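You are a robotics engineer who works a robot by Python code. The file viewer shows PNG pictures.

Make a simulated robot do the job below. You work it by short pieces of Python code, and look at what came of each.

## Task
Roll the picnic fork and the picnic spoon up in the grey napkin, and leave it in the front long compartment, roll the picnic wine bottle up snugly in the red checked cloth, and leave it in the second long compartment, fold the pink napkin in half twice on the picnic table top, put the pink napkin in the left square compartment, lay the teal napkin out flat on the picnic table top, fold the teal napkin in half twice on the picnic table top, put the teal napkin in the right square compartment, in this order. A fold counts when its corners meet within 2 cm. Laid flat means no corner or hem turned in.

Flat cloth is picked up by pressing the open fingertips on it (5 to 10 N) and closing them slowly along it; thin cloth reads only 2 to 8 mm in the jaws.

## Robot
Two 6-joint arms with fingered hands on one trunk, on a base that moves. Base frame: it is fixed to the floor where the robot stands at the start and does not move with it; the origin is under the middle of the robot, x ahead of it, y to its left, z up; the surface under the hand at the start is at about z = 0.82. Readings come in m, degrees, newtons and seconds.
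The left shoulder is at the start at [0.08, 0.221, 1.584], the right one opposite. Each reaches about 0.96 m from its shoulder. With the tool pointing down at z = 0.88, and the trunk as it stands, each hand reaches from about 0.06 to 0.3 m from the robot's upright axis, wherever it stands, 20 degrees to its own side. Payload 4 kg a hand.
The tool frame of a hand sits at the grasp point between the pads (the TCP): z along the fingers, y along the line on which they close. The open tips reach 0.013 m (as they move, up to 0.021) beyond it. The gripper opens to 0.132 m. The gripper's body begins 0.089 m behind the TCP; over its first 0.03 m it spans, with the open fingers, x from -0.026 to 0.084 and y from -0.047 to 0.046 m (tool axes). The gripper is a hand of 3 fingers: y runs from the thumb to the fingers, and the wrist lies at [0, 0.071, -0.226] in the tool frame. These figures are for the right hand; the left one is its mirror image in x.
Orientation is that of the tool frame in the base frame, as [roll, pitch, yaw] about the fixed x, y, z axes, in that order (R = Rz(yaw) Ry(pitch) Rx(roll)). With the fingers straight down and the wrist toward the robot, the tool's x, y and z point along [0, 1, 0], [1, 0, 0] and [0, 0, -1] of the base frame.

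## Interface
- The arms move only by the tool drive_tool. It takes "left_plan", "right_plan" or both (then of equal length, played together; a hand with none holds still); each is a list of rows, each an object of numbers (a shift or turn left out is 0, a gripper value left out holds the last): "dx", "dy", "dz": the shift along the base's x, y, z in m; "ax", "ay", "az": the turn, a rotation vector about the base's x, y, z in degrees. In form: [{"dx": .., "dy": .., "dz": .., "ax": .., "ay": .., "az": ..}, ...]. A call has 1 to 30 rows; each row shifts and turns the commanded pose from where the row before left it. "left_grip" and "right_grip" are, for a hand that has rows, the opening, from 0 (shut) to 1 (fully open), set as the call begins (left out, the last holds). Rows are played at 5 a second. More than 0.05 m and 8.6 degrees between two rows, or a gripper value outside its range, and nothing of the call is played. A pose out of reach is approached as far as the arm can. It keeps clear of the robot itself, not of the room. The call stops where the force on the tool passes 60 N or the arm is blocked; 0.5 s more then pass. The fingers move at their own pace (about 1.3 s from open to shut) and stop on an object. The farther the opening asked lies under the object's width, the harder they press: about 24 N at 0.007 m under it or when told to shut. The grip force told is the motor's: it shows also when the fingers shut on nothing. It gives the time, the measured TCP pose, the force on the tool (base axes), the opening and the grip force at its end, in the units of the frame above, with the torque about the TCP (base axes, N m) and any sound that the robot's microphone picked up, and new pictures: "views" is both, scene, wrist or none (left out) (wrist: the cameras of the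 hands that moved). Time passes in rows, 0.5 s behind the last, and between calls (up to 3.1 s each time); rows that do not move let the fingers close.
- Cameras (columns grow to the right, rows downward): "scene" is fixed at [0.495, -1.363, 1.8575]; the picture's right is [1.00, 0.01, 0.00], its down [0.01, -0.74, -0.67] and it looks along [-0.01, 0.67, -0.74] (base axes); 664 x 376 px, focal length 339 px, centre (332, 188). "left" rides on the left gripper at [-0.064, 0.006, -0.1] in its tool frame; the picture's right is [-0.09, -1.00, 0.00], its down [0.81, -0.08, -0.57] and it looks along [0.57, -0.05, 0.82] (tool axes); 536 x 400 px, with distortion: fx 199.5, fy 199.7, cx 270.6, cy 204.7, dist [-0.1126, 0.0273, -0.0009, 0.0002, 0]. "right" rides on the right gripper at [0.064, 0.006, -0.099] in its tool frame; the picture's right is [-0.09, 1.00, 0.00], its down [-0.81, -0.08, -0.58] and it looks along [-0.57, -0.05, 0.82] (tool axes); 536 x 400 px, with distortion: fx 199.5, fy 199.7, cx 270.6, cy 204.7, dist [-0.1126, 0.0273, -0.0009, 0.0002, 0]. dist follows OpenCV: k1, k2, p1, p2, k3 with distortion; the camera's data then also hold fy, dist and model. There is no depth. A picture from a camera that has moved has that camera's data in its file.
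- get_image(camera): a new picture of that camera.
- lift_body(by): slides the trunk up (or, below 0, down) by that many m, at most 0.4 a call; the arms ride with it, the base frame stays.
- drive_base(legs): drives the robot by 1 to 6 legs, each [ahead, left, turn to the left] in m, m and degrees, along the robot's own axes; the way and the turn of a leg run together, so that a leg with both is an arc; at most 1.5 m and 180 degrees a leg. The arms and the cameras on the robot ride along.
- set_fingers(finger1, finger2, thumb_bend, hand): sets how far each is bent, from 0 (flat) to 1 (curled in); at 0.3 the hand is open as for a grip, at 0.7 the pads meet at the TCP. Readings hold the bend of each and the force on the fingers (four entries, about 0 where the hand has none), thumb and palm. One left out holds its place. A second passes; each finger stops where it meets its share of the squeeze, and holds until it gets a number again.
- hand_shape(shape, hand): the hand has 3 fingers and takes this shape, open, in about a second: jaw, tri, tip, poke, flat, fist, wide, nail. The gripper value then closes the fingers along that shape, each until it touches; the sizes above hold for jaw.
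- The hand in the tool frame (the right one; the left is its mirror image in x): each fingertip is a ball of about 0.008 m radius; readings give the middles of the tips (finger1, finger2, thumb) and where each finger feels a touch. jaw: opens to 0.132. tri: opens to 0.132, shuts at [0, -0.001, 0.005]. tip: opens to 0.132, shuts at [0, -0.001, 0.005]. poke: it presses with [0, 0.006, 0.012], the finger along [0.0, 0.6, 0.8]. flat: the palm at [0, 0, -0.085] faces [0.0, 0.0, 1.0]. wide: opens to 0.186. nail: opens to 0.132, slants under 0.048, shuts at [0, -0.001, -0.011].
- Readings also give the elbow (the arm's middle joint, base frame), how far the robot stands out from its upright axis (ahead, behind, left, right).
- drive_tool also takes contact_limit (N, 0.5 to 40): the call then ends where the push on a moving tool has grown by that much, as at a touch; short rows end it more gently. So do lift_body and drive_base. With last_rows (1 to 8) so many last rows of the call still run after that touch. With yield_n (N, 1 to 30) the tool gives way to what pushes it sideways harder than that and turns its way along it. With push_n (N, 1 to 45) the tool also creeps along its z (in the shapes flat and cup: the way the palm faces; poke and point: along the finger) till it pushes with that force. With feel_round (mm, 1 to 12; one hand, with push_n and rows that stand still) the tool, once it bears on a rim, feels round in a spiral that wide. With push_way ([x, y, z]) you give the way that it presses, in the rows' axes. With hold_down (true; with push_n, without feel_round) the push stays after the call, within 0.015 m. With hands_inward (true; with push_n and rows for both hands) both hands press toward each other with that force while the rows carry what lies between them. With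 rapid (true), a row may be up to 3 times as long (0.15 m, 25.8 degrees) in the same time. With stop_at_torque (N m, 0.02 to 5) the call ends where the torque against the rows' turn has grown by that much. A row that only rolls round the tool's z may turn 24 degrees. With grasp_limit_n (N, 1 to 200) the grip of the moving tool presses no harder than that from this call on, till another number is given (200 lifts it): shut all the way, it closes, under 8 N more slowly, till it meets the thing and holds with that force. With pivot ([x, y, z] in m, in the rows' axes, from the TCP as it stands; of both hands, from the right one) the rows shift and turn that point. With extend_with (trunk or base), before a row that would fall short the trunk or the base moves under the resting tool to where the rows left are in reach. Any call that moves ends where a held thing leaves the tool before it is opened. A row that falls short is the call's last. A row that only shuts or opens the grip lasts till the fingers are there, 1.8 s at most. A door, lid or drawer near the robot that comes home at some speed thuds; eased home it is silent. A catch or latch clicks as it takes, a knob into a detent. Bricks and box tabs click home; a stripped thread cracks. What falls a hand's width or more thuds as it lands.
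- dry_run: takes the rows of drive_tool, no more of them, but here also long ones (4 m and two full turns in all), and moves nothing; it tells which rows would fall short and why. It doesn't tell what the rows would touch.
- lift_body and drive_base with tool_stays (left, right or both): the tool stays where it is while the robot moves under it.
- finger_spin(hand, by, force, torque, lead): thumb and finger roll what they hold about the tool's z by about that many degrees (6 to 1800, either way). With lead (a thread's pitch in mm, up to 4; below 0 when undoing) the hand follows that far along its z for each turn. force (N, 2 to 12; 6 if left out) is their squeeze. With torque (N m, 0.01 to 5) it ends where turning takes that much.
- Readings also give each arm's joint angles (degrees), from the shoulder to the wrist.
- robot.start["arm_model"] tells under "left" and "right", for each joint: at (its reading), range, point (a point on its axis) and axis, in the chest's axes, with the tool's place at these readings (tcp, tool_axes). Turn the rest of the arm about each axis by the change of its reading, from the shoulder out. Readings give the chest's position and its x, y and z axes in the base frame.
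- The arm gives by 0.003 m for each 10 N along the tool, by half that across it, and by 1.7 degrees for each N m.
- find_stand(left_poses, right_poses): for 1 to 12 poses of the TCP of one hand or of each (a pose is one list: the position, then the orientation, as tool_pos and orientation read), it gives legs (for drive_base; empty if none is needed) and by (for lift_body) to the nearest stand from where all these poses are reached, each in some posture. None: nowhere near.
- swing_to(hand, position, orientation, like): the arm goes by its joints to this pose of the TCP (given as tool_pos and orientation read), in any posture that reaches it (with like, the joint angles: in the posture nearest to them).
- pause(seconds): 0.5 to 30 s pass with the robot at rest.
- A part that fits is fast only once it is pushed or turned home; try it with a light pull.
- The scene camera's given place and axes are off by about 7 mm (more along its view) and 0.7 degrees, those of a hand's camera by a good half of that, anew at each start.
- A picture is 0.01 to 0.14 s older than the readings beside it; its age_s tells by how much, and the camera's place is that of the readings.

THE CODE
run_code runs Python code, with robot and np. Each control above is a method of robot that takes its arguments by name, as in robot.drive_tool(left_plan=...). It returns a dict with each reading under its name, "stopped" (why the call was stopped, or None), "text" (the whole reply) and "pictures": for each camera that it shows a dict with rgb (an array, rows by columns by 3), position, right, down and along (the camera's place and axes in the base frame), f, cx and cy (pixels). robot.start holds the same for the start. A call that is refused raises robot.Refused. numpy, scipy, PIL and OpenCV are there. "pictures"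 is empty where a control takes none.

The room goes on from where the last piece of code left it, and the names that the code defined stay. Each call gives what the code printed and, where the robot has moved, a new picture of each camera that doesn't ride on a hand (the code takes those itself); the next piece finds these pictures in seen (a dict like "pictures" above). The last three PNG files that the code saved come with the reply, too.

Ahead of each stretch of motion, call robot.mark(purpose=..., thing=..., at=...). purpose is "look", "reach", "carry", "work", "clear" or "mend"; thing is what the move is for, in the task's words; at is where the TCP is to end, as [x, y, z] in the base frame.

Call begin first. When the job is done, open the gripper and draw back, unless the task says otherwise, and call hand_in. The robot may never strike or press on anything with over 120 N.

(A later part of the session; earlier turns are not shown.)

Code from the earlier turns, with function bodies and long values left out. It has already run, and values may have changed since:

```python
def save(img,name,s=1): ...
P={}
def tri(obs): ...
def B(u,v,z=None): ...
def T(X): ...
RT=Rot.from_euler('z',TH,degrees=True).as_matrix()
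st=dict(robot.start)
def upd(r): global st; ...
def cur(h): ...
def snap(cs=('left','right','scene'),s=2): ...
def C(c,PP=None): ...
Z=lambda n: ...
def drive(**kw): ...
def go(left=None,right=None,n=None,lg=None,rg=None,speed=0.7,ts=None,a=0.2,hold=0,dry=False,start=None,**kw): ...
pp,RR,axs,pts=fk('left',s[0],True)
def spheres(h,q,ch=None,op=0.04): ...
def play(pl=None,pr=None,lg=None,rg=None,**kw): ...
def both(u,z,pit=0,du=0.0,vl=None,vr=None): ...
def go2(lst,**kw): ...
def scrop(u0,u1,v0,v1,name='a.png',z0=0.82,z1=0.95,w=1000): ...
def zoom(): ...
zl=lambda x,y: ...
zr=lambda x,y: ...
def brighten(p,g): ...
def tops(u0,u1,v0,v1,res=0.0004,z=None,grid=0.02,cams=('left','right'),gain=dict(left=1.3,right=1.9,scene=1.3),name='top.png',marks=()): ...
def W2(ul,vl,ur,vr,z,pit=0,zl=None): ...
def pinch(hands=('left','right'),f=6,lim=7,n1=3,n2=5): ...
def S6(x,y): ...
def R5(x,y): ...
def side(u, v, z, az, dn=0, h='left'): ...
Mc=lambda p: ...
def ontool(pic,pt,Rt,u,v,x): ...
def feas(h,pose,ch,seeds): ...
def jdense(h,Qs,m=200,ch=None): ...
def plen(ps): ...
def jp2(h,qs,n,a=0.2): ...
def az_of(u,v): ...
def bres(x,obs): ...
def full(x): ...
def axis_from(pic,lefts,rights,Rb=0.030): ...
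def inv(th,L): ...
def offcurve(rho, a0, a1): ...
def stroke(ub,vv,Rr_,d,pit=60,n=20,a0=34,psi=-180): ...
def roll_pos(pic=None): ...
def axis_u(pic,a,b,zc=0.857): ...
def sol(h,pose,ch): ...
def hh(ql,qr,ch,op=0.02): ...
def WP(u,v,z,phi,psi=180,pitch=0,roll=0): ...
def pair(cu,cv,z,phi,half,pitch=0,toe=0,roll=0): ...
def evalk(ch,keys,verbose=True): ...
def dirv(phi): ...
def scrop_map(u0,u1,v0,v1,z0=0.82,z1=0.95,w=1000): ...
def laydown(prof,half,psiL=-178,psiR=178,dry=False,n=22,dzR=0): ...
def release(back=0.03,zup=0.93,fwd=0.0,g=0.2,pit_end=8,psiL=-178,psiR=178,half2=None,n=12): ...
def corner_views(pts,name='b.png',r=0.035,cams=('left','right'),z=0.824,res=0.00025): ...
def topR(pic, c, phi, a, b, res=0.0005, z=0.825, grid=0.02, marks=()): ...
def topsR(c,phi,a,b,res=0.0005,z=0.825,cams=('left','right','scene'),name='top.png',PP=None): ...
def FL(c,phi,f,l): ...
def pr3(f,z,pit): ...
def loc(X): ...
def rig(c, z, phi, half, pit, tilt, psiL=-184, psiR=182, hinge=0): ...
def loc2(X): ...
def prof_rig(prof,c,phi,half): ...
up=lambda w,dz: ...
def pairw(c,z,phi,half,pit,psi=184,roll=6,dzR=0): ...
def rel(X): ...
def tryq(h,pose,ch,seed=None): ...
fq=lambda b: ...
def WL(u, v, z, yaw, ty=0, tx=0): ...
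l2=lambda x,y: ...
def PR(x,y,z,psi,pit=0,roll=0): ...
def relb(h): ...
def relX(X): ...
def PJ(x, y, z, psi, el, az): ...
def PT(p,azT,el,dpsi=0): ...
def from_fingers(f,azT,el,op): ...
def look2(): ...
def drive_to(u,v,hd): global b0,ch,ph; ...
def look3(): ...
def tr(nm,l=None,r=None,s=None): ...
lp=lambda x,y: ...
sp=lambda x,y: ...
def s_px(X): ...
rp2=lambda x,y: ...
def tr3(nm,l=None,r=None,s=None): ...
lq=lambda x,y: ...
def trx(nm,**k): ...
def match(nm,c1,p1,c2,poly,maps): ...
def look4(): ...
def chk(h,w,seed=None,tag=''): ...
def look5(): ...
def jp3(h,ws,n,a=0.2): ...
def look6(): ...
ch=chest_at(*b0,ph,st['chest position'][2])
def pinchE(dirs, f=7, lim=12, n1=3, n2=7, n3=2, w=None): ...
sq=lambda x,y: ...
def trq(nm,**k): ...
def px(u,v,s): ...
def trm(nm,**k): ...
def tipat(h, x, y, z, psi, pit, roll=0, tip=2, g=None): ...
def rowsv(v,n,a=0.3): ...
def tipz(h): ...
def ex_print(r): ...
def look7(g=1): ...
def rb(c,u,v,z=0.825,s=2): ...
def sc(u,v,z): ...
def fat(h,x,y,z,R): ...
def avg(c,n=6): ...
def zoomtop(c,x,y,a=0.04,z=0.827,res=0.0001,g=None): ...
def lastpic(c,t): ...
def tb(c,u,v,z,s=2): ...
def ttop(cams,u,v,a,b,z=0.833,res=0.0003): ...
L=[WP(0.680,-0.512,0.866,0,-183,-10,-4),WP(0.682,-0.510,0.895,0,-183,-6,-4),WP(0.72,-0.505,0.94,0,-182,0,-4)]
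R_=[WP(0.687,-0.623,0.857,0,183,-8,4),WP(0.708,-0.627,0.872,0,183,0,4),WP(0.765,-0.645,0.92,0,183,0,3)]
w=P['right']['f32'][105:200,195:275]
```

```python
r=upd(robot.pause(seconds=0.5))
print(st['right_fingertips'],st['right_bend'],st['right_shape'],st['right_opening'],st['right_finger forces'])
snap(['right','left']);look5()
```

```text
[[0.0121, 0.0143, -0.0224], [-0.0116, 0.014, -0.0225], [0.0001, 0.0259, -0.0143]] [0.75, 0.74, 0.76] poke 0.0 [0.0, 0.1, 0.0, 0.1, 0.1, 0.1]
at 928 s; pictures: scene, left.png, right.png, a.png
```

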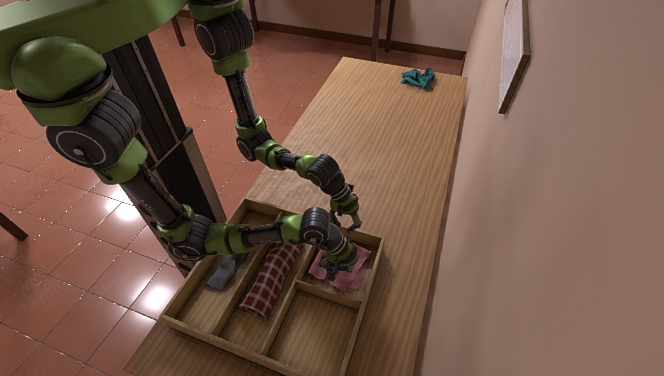

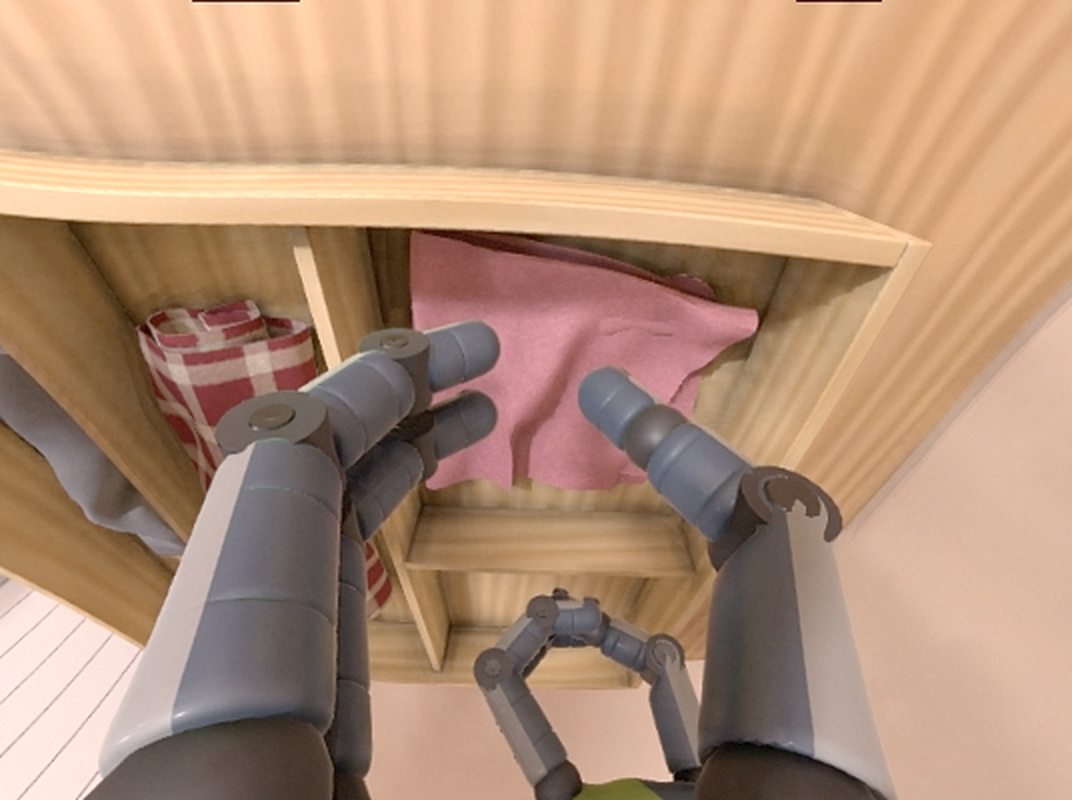

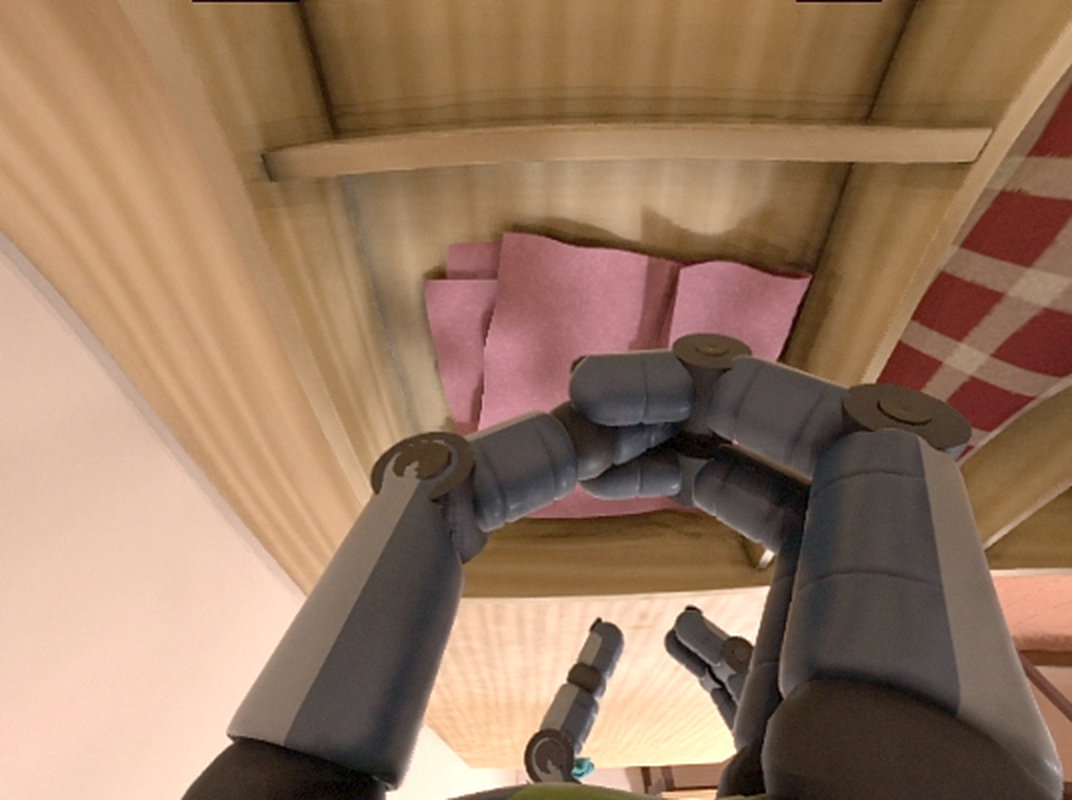

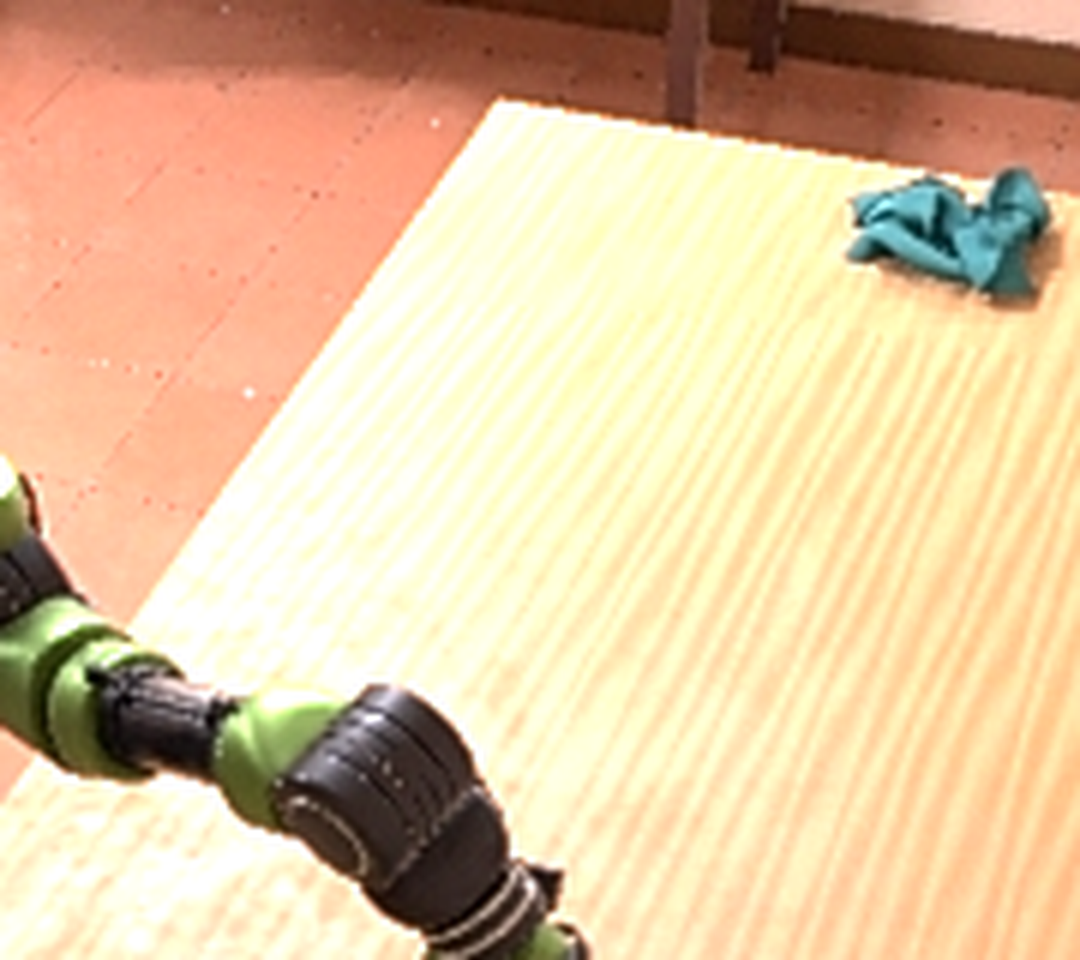

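```python
r=upd(robot.set_fingers(thumb_bend=0.3,hand='right'))
print(r['stopped'],st['right_fingertips'],st['right_bend'],st['right_shape'],st['right_opening'],st['right_finger forces'])
snap(['right','left']);look5()
```

```text
None [[0.012, 0.0143, -0.0227], [-0.0123, 0.0135, -0.0226], [0.0001, 0.0275, -0.0156]] [0.75, 0.75, 0.81] fingers 0.0034 [0.1, 0.1, 0.0, 0.0, 0.1, 0.0]
at 929 s; pictures: scene, left.png, right.png, a.png
```

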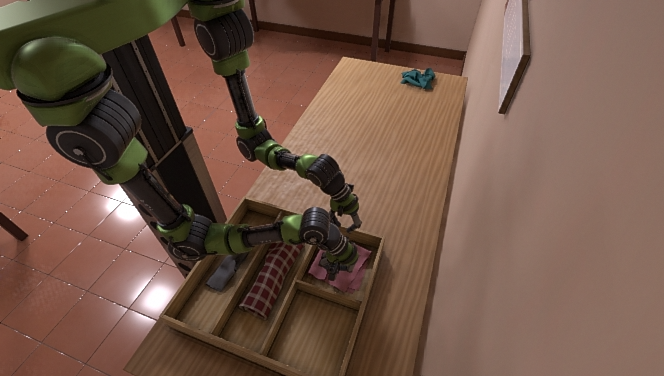

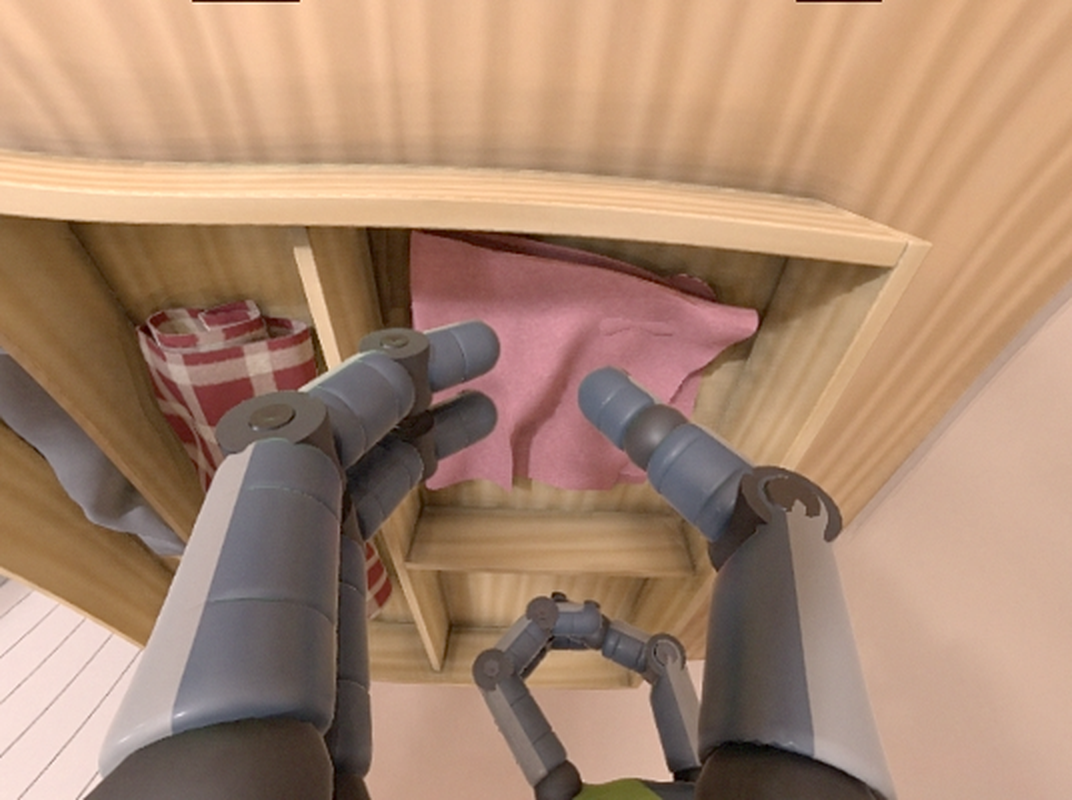

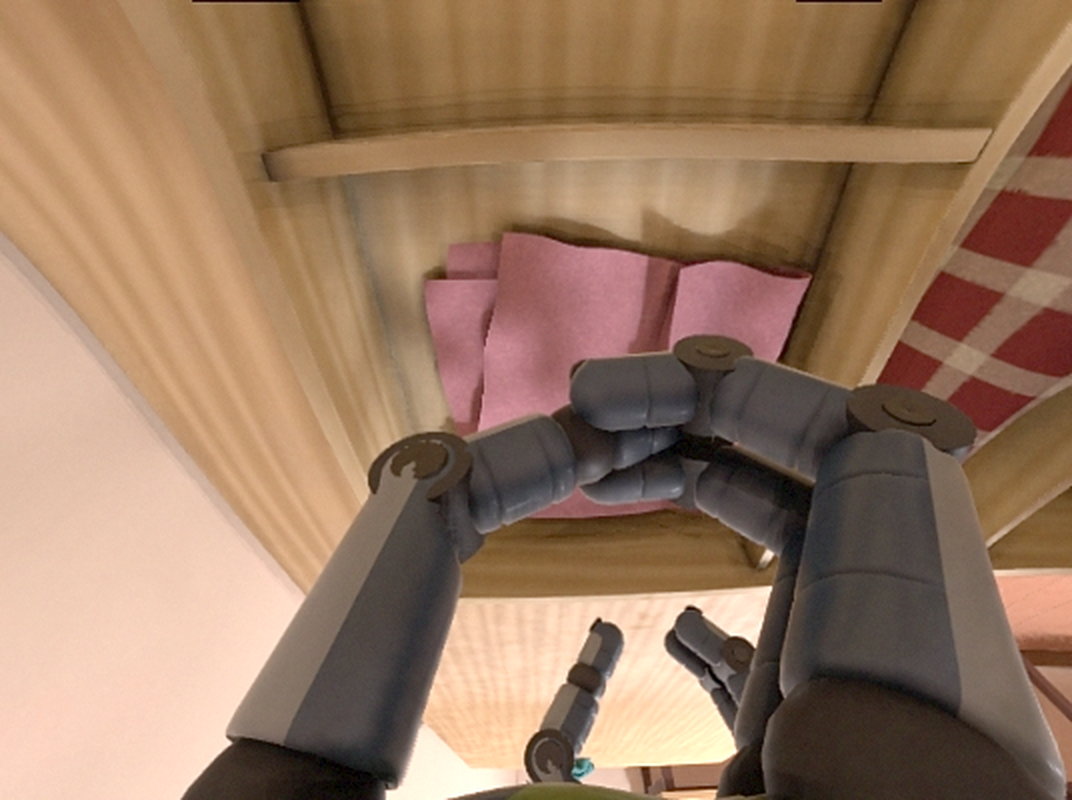

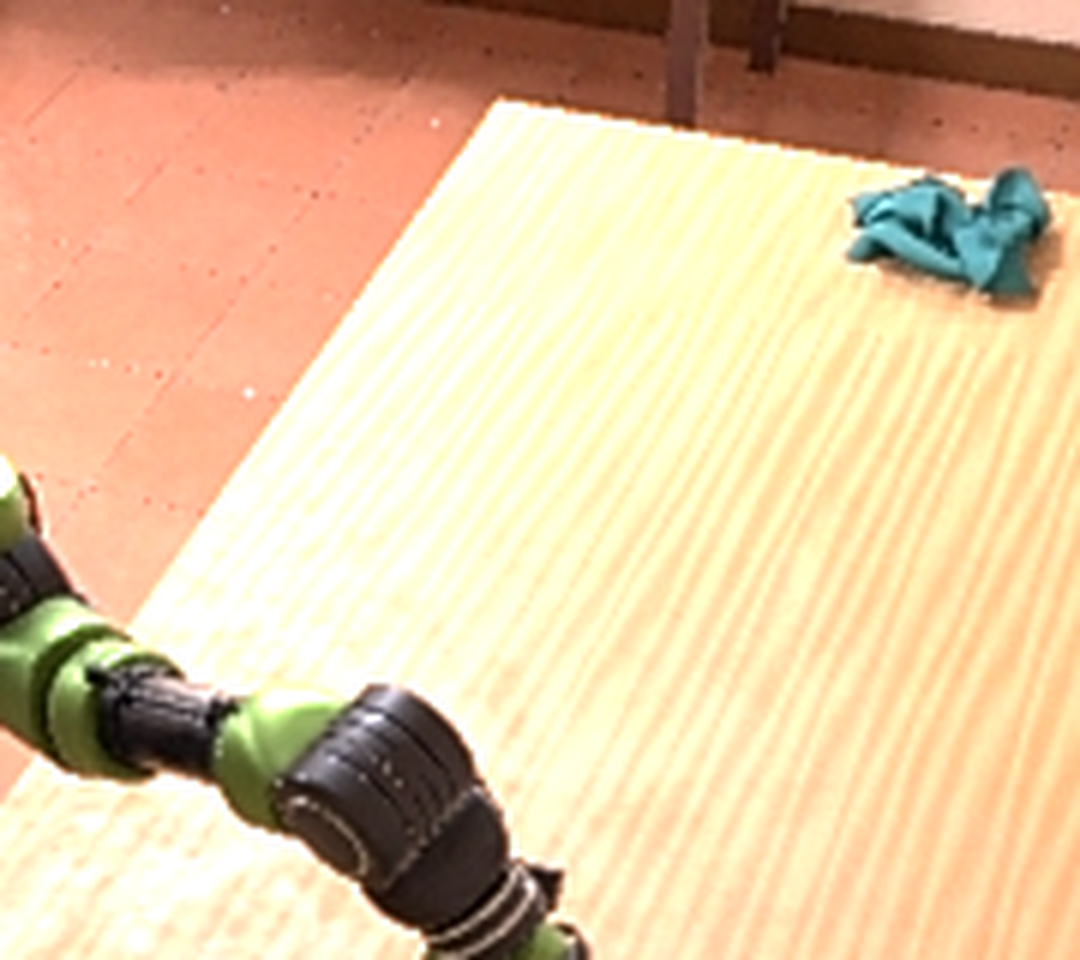

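```python
r=upd(robot.hand_shape(shape='jaw',hand='right'))
print(r['stopped'],st['right_fingertips'],st['right_bend'],st['right_shape'],st['right_opening'],st['right_finger forces'],st['right_grip_force'])
snap(['right','left']);look5()
```

```text
None [[0.0116, 0.072, 0.0066], [-0.0124, 0.0722, 0.0057], [0.0, -0.0699, 0.0064]] [0.31, 0.31, 0.3] jaw 0.131 [0.1, 0.1, 0.0, 0.1, 0.0, 0.0] 0.0
at 930 s; pictures: scene, left.png, right.png, a.png
```

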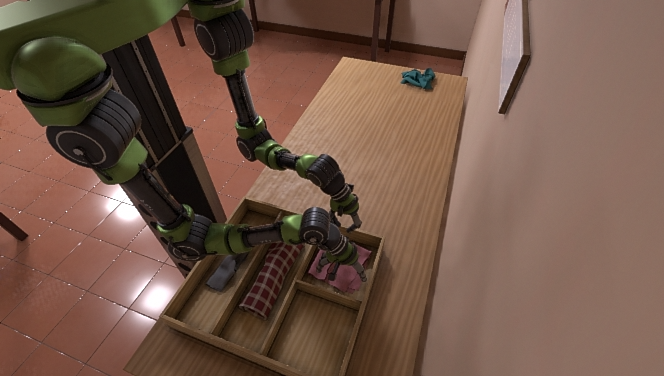

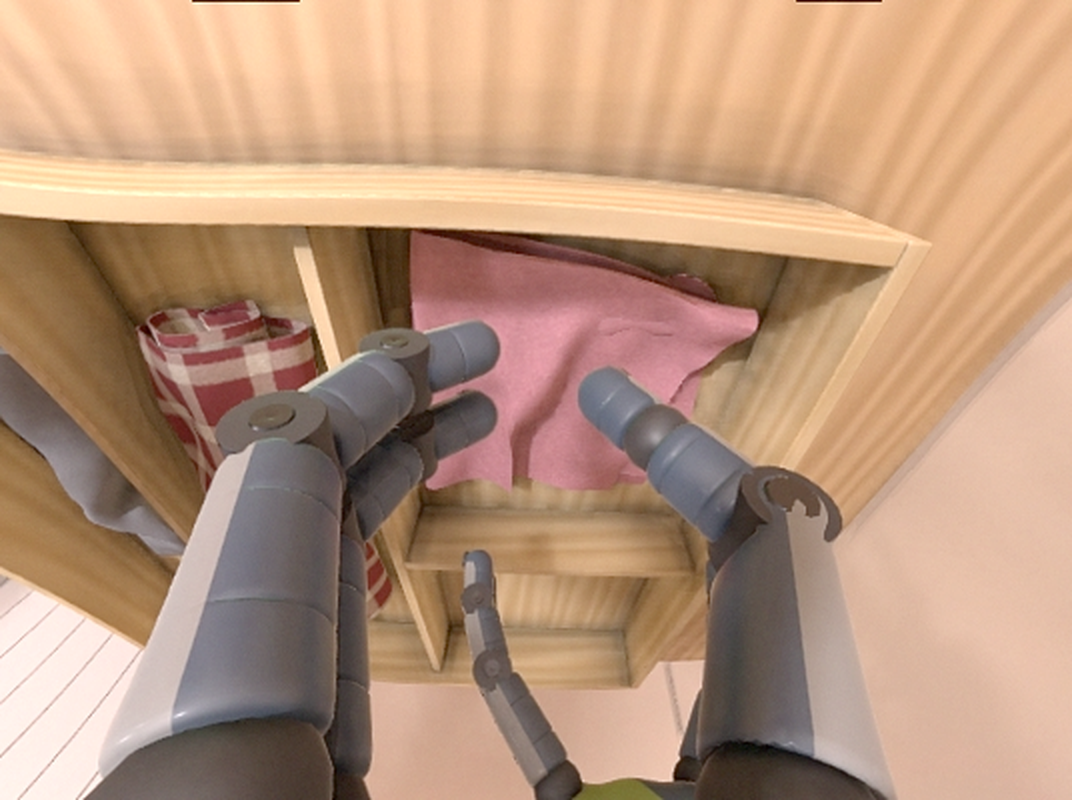

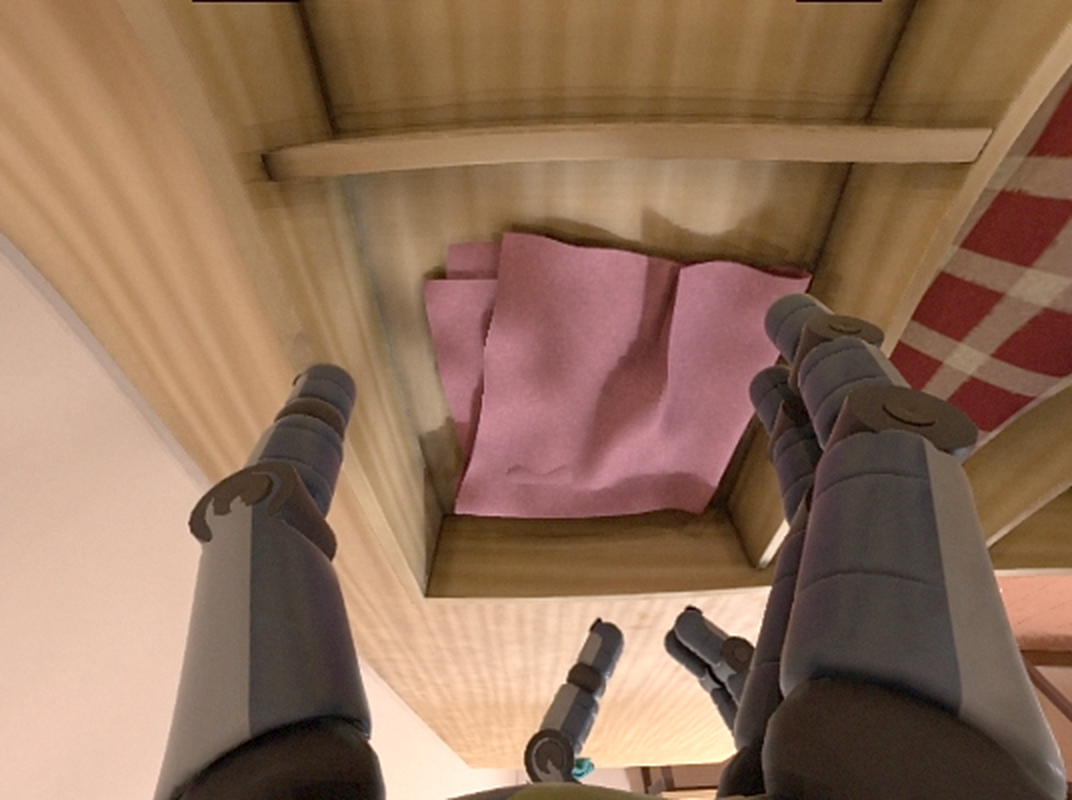

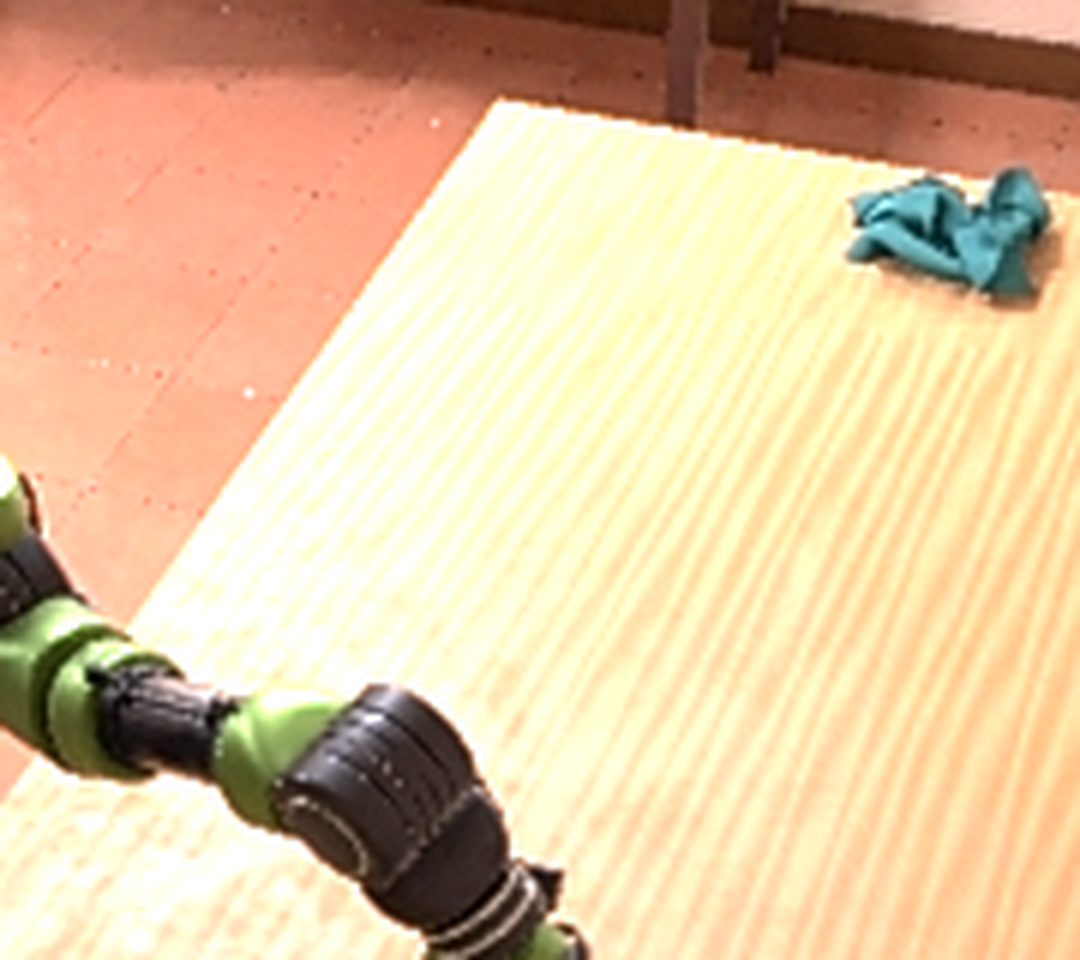

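```python
avg('right',4);PA=dict(P)
def thT(h,u,v,z,psi,pit,roll=0,tip=2):
    p,R=WP(u,v,z,0,psi,pit,roll);return p-R@np.array(st[h+'_fingertips'][tip],float),R
upd(robot.pause(seconds=0.5)) if False else None
st['right_fingertips']=[[0.012,0.074,0.005],[-0.012,0.074,0.005],[0,-0.075,0.004]]
R_=[thT('right',0.819,-0.666,0.89,181,-8),thT('right',0.817,-0.666,0.848,181,-11)]
robot.mark(purpose='mend',thing='pink napkin',at=R_[-1][0].tolist())
go(right=R_,n=7)
def tips(h):
    p,R=cur(h);return [T(p+R@np.array(t)).round(4) for t in st[h+'_fingertips']]
print(tips('right'),st['right_force'])
avg('right',4);avg('left',2)
save(np.clip((P['right']['f32'][90:260,110:330]/255.)**0.7*560,0,255).astype(np.uint8),'right.png',5)
save(np.clip((P['left']['f32'][100:330,150:470]/255.)**0.7*420,0,255).astype(np.uint8),'left.png',3.5)
```

```text
[array([ 0.67 , -0.68 ,  0.875]), array([ 0.67 , -0.657,  0.876]), array([ 0.817, -0.667,  0.848])] [-0.2, -0.5, -0.6]
at 932 s; pictures: scene, right.png, left.png
```

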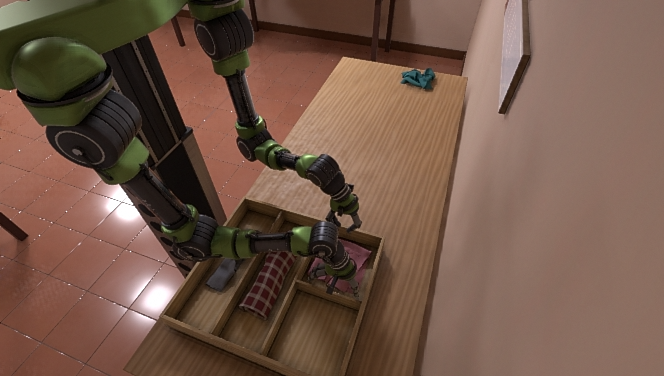

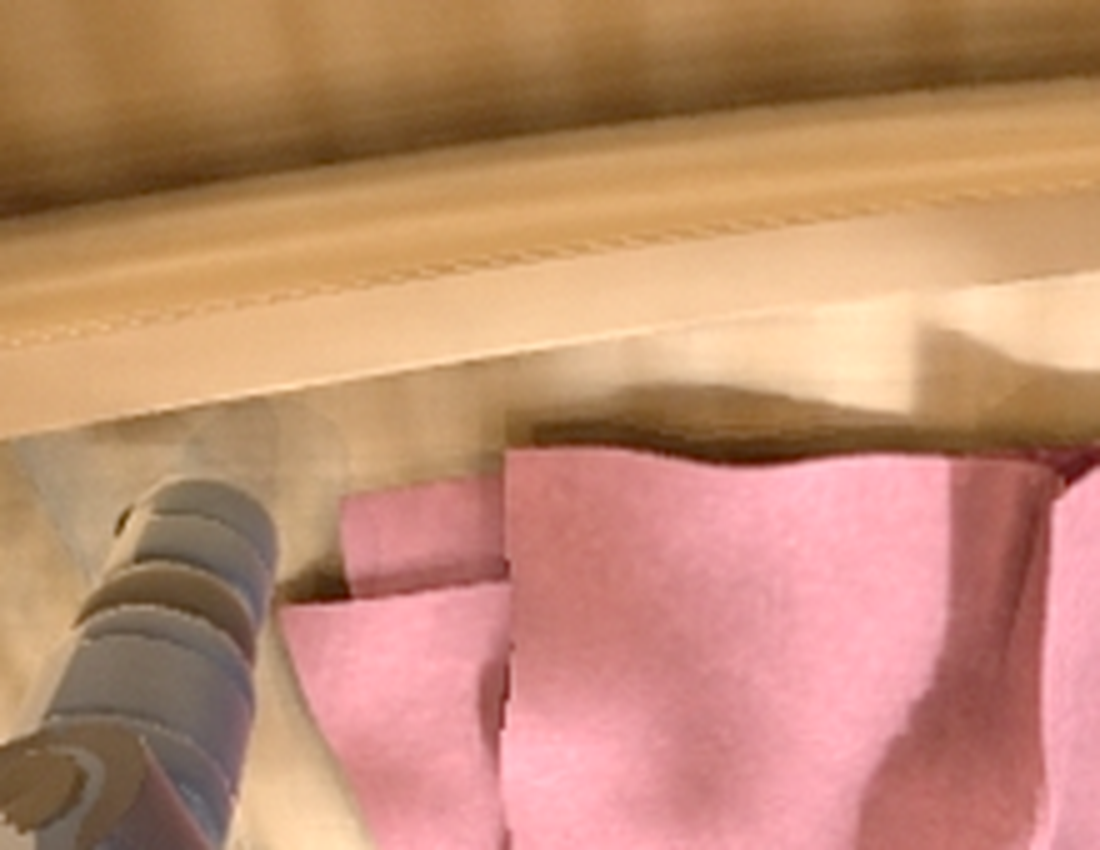

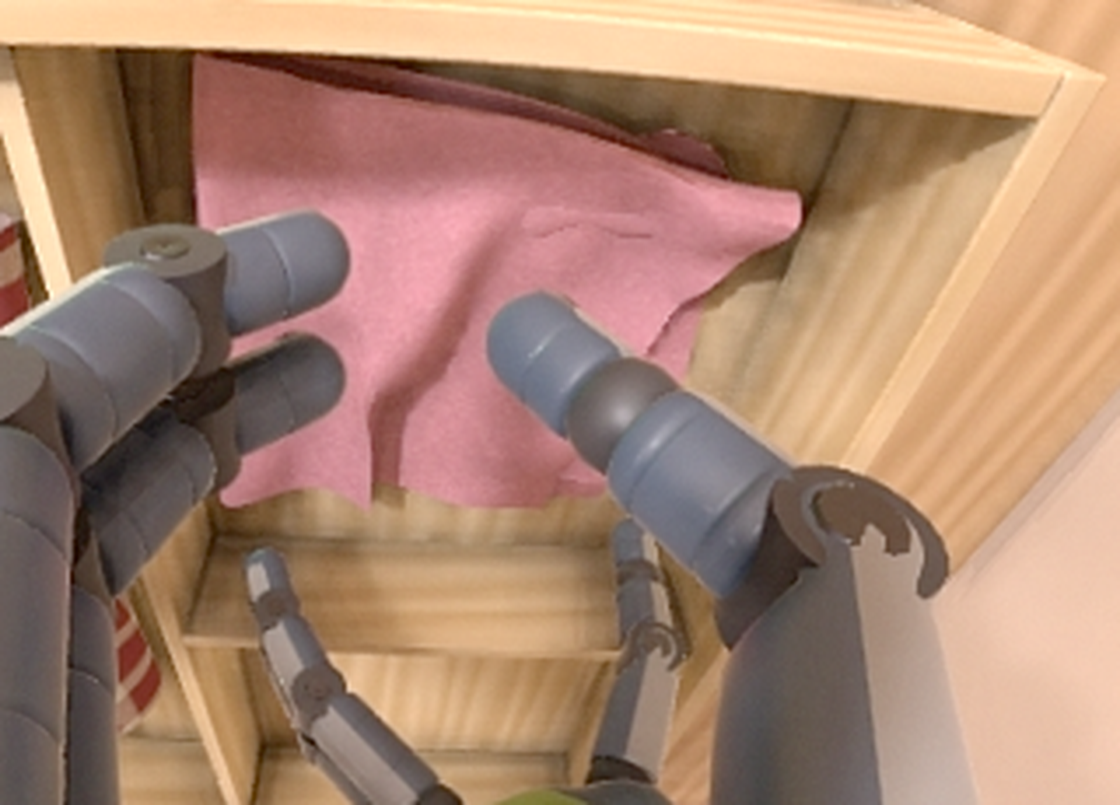

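```python
mA=lambda u,v:(195+(u+.5)/11-.5,105+(v+.5)/11-.5);mB=lambda u,v:(110+(u+.5)/5-.5,90+(v+.5)/5-.5)
for n_,a,b in[('A4',(620,122),(504,448)),('Kb',(320,188),(341,497)),('S2',(183,385),(279,607))]:
    X,e=tri([(C('right',PA),*mA(*a)),(C('right'),*mB(*b))]);print(n_,T(X).round(4),np.round(e,4))
print(T(C('right')['position']))
```

```text
A4 [ 0.781 -0.668  0.837] [0.001 0.001]
Kb [ 0.806 -0.663  0.835] [0. 0.]
S2 [ 0.82  -0.649  0.837] [0.001 0.001]
[ 0.759 -0.729  0.966]
at 932 s; pictures: none, as the robot has not moved
```

```python
avg('right',10)
w=P['right']['f32'][140:300,140:440];save(np.clip((w-8)/(np.percentile(w,85)-8),0,1).__pow__(0.7).__mul__(255).astype(np.uint8),'right.png',4.6)
ttop(['right'],0.74,-0.60,0.11,0.09,z=0.832,res=0.0002)
```

```text
at 932 s; pictures: right.png, top.png
```

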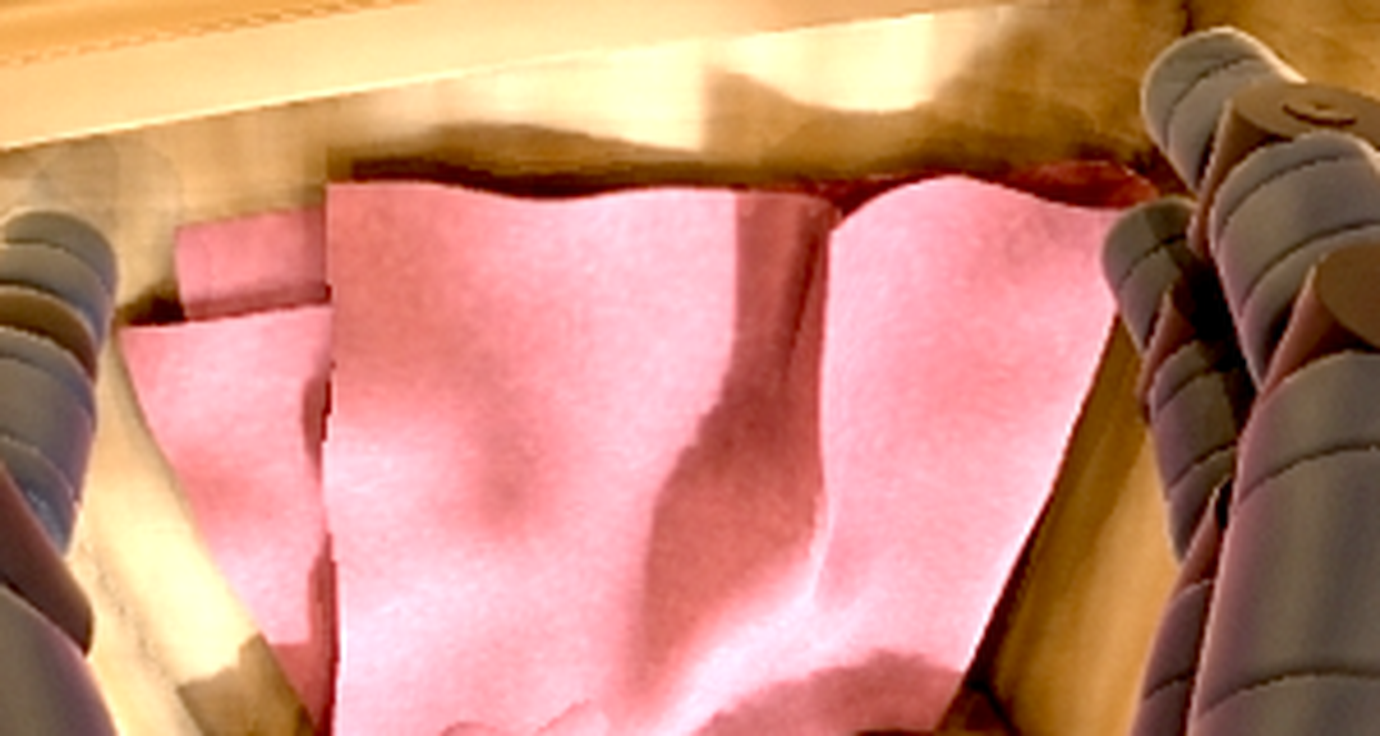

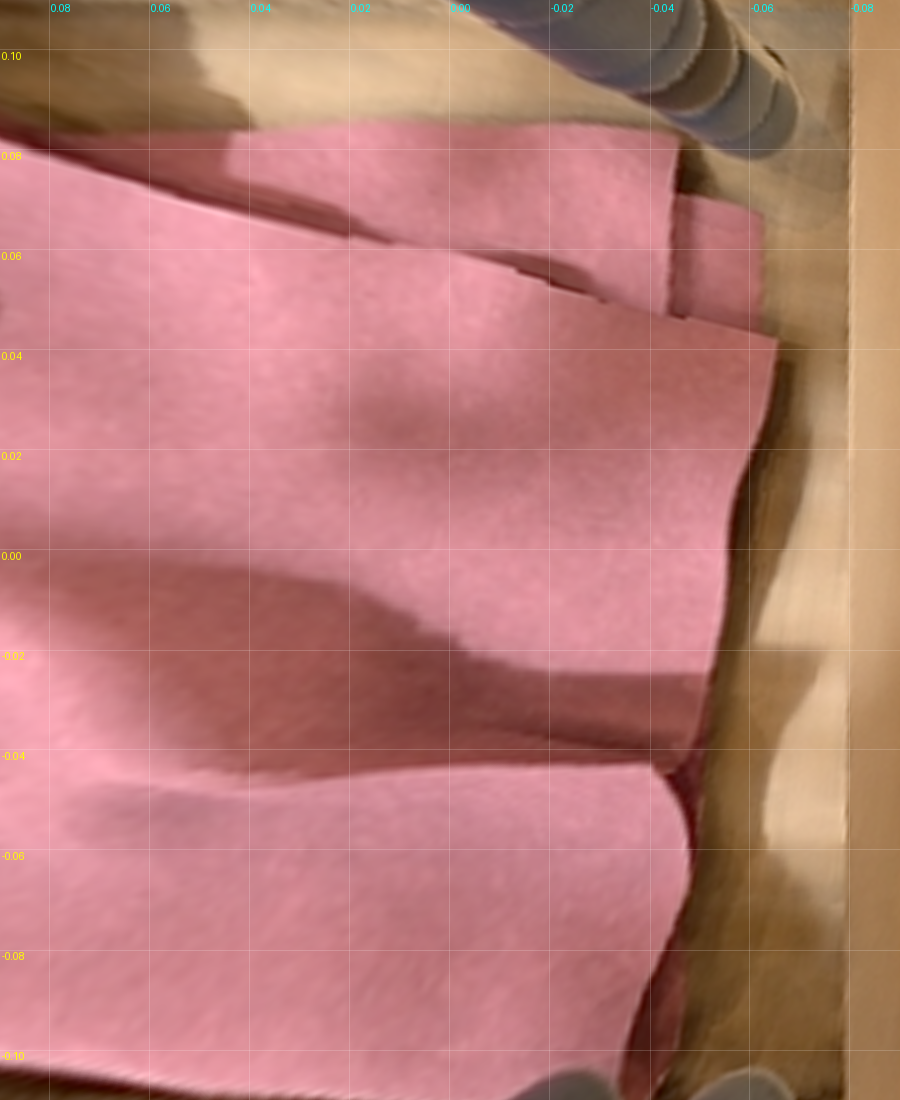

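```python
R_=[thT('right',0.801,-0.658,0.847,181,-11),thT('right',0.801,-0.658,0.840,181,-11)]
robot.mark(purpose='mend',thing='pink napkin',at=R_[-1][0].tolist())
go(right=R_,n=5)
drive(right_plan=Z(5),push_n=3)
print(tips('right'),st['right_force'])
U=RT@[1,0,0];V=RT@[0,1,0]
drive(right_plan=rowsv(-0.002*U+0.013*V,5),push_n=2.5)
print(tips('right'),st['right_force'])
avg('right',4)
save(np.clip((P['right']['f32'][120:290,110:330]/255.)**0.7*560,0,255).astype(np.uint8),'right.png',5)
ttop(['right'],0.79,-0.63,0.06,0.06,z=0.832,res=0.00015)
```

```text
[array([ 0.653, -0.671,  0.865]), array([ 0.653, -0.648,  0.866]), array([ 0.8  , -0.658,  0.839])] [-0.4, 0.5, 3.7]
[array([ 0.652, -0.658,  0.864]), array([ 0.653, -0.635,  0.864]), array([ 0.801, -0.644,  0.838])] [0.2, -0.9, 1.8]
at 936 s; pictures: scene, right.png, top.png
```

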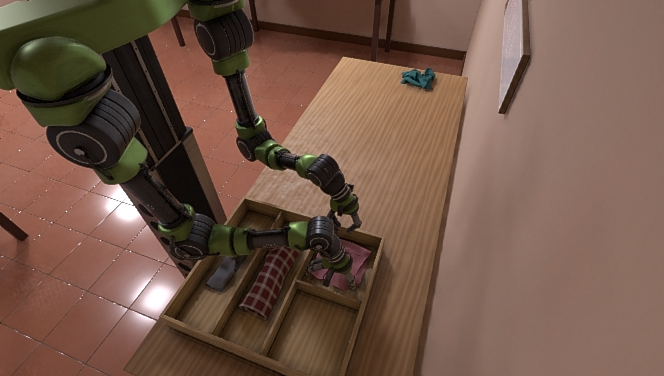

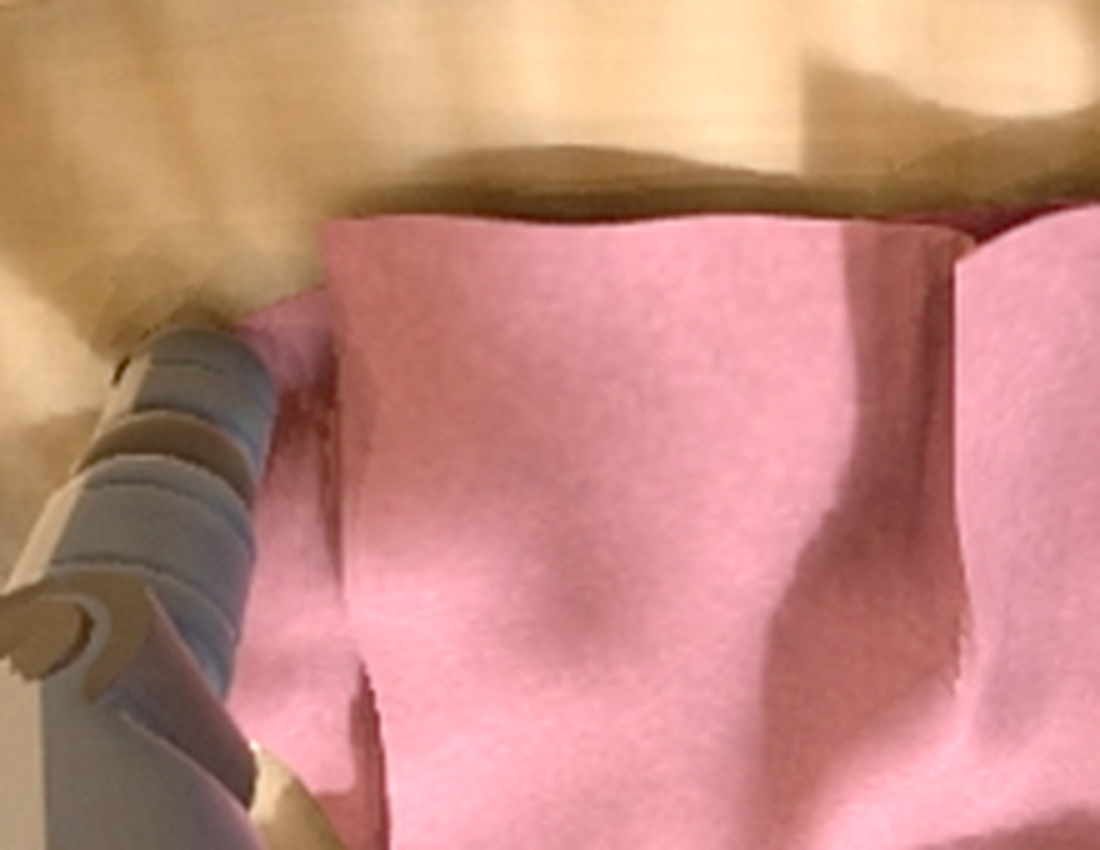

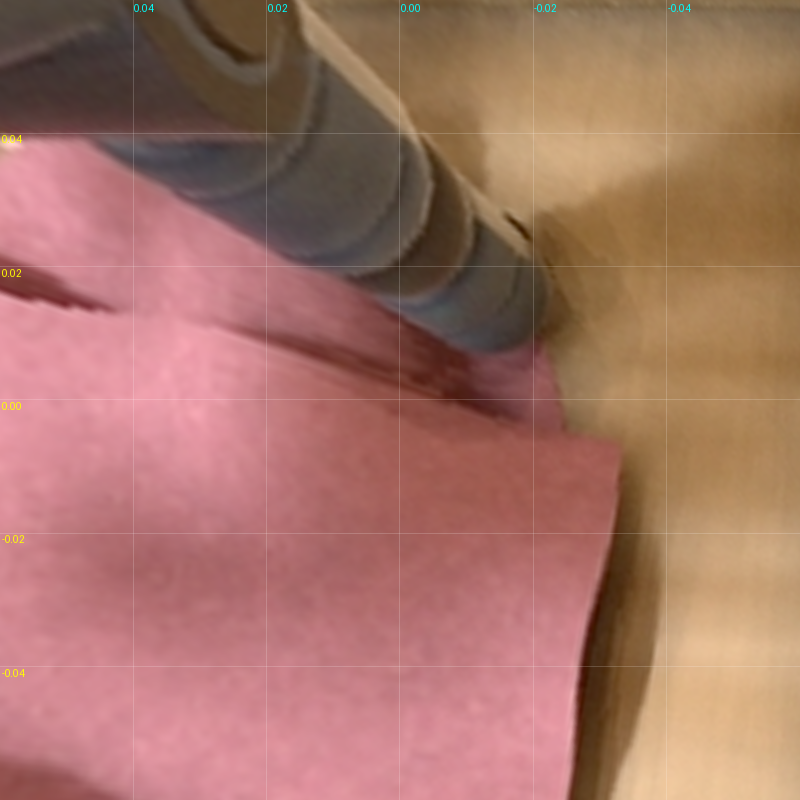

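```python
p,R=cur('right')
go(right=[(p+[0,0,0.02],R)],n=3)
R_=[WP(0.765,-0.648,0.885,0,183,4,3)]
robot.mark(purpose='mend',thing='pink napkin',at=R_[-1][0].tolist())
go(right=R_,n=7,rg=0.22)
avg('right',6);avg('left',3)
save(np.clip((P['right']['f32'][90:260,130:350]/255.)**0.7*560,0,255).astype(np.uint8),'right.png',5)
ttop(['right','left'],0.79,-0.63,0.06,0.06,z=0.832,res=0.00018)
```

```text
at 939 s; pictures: scene, right.png, top.png
```

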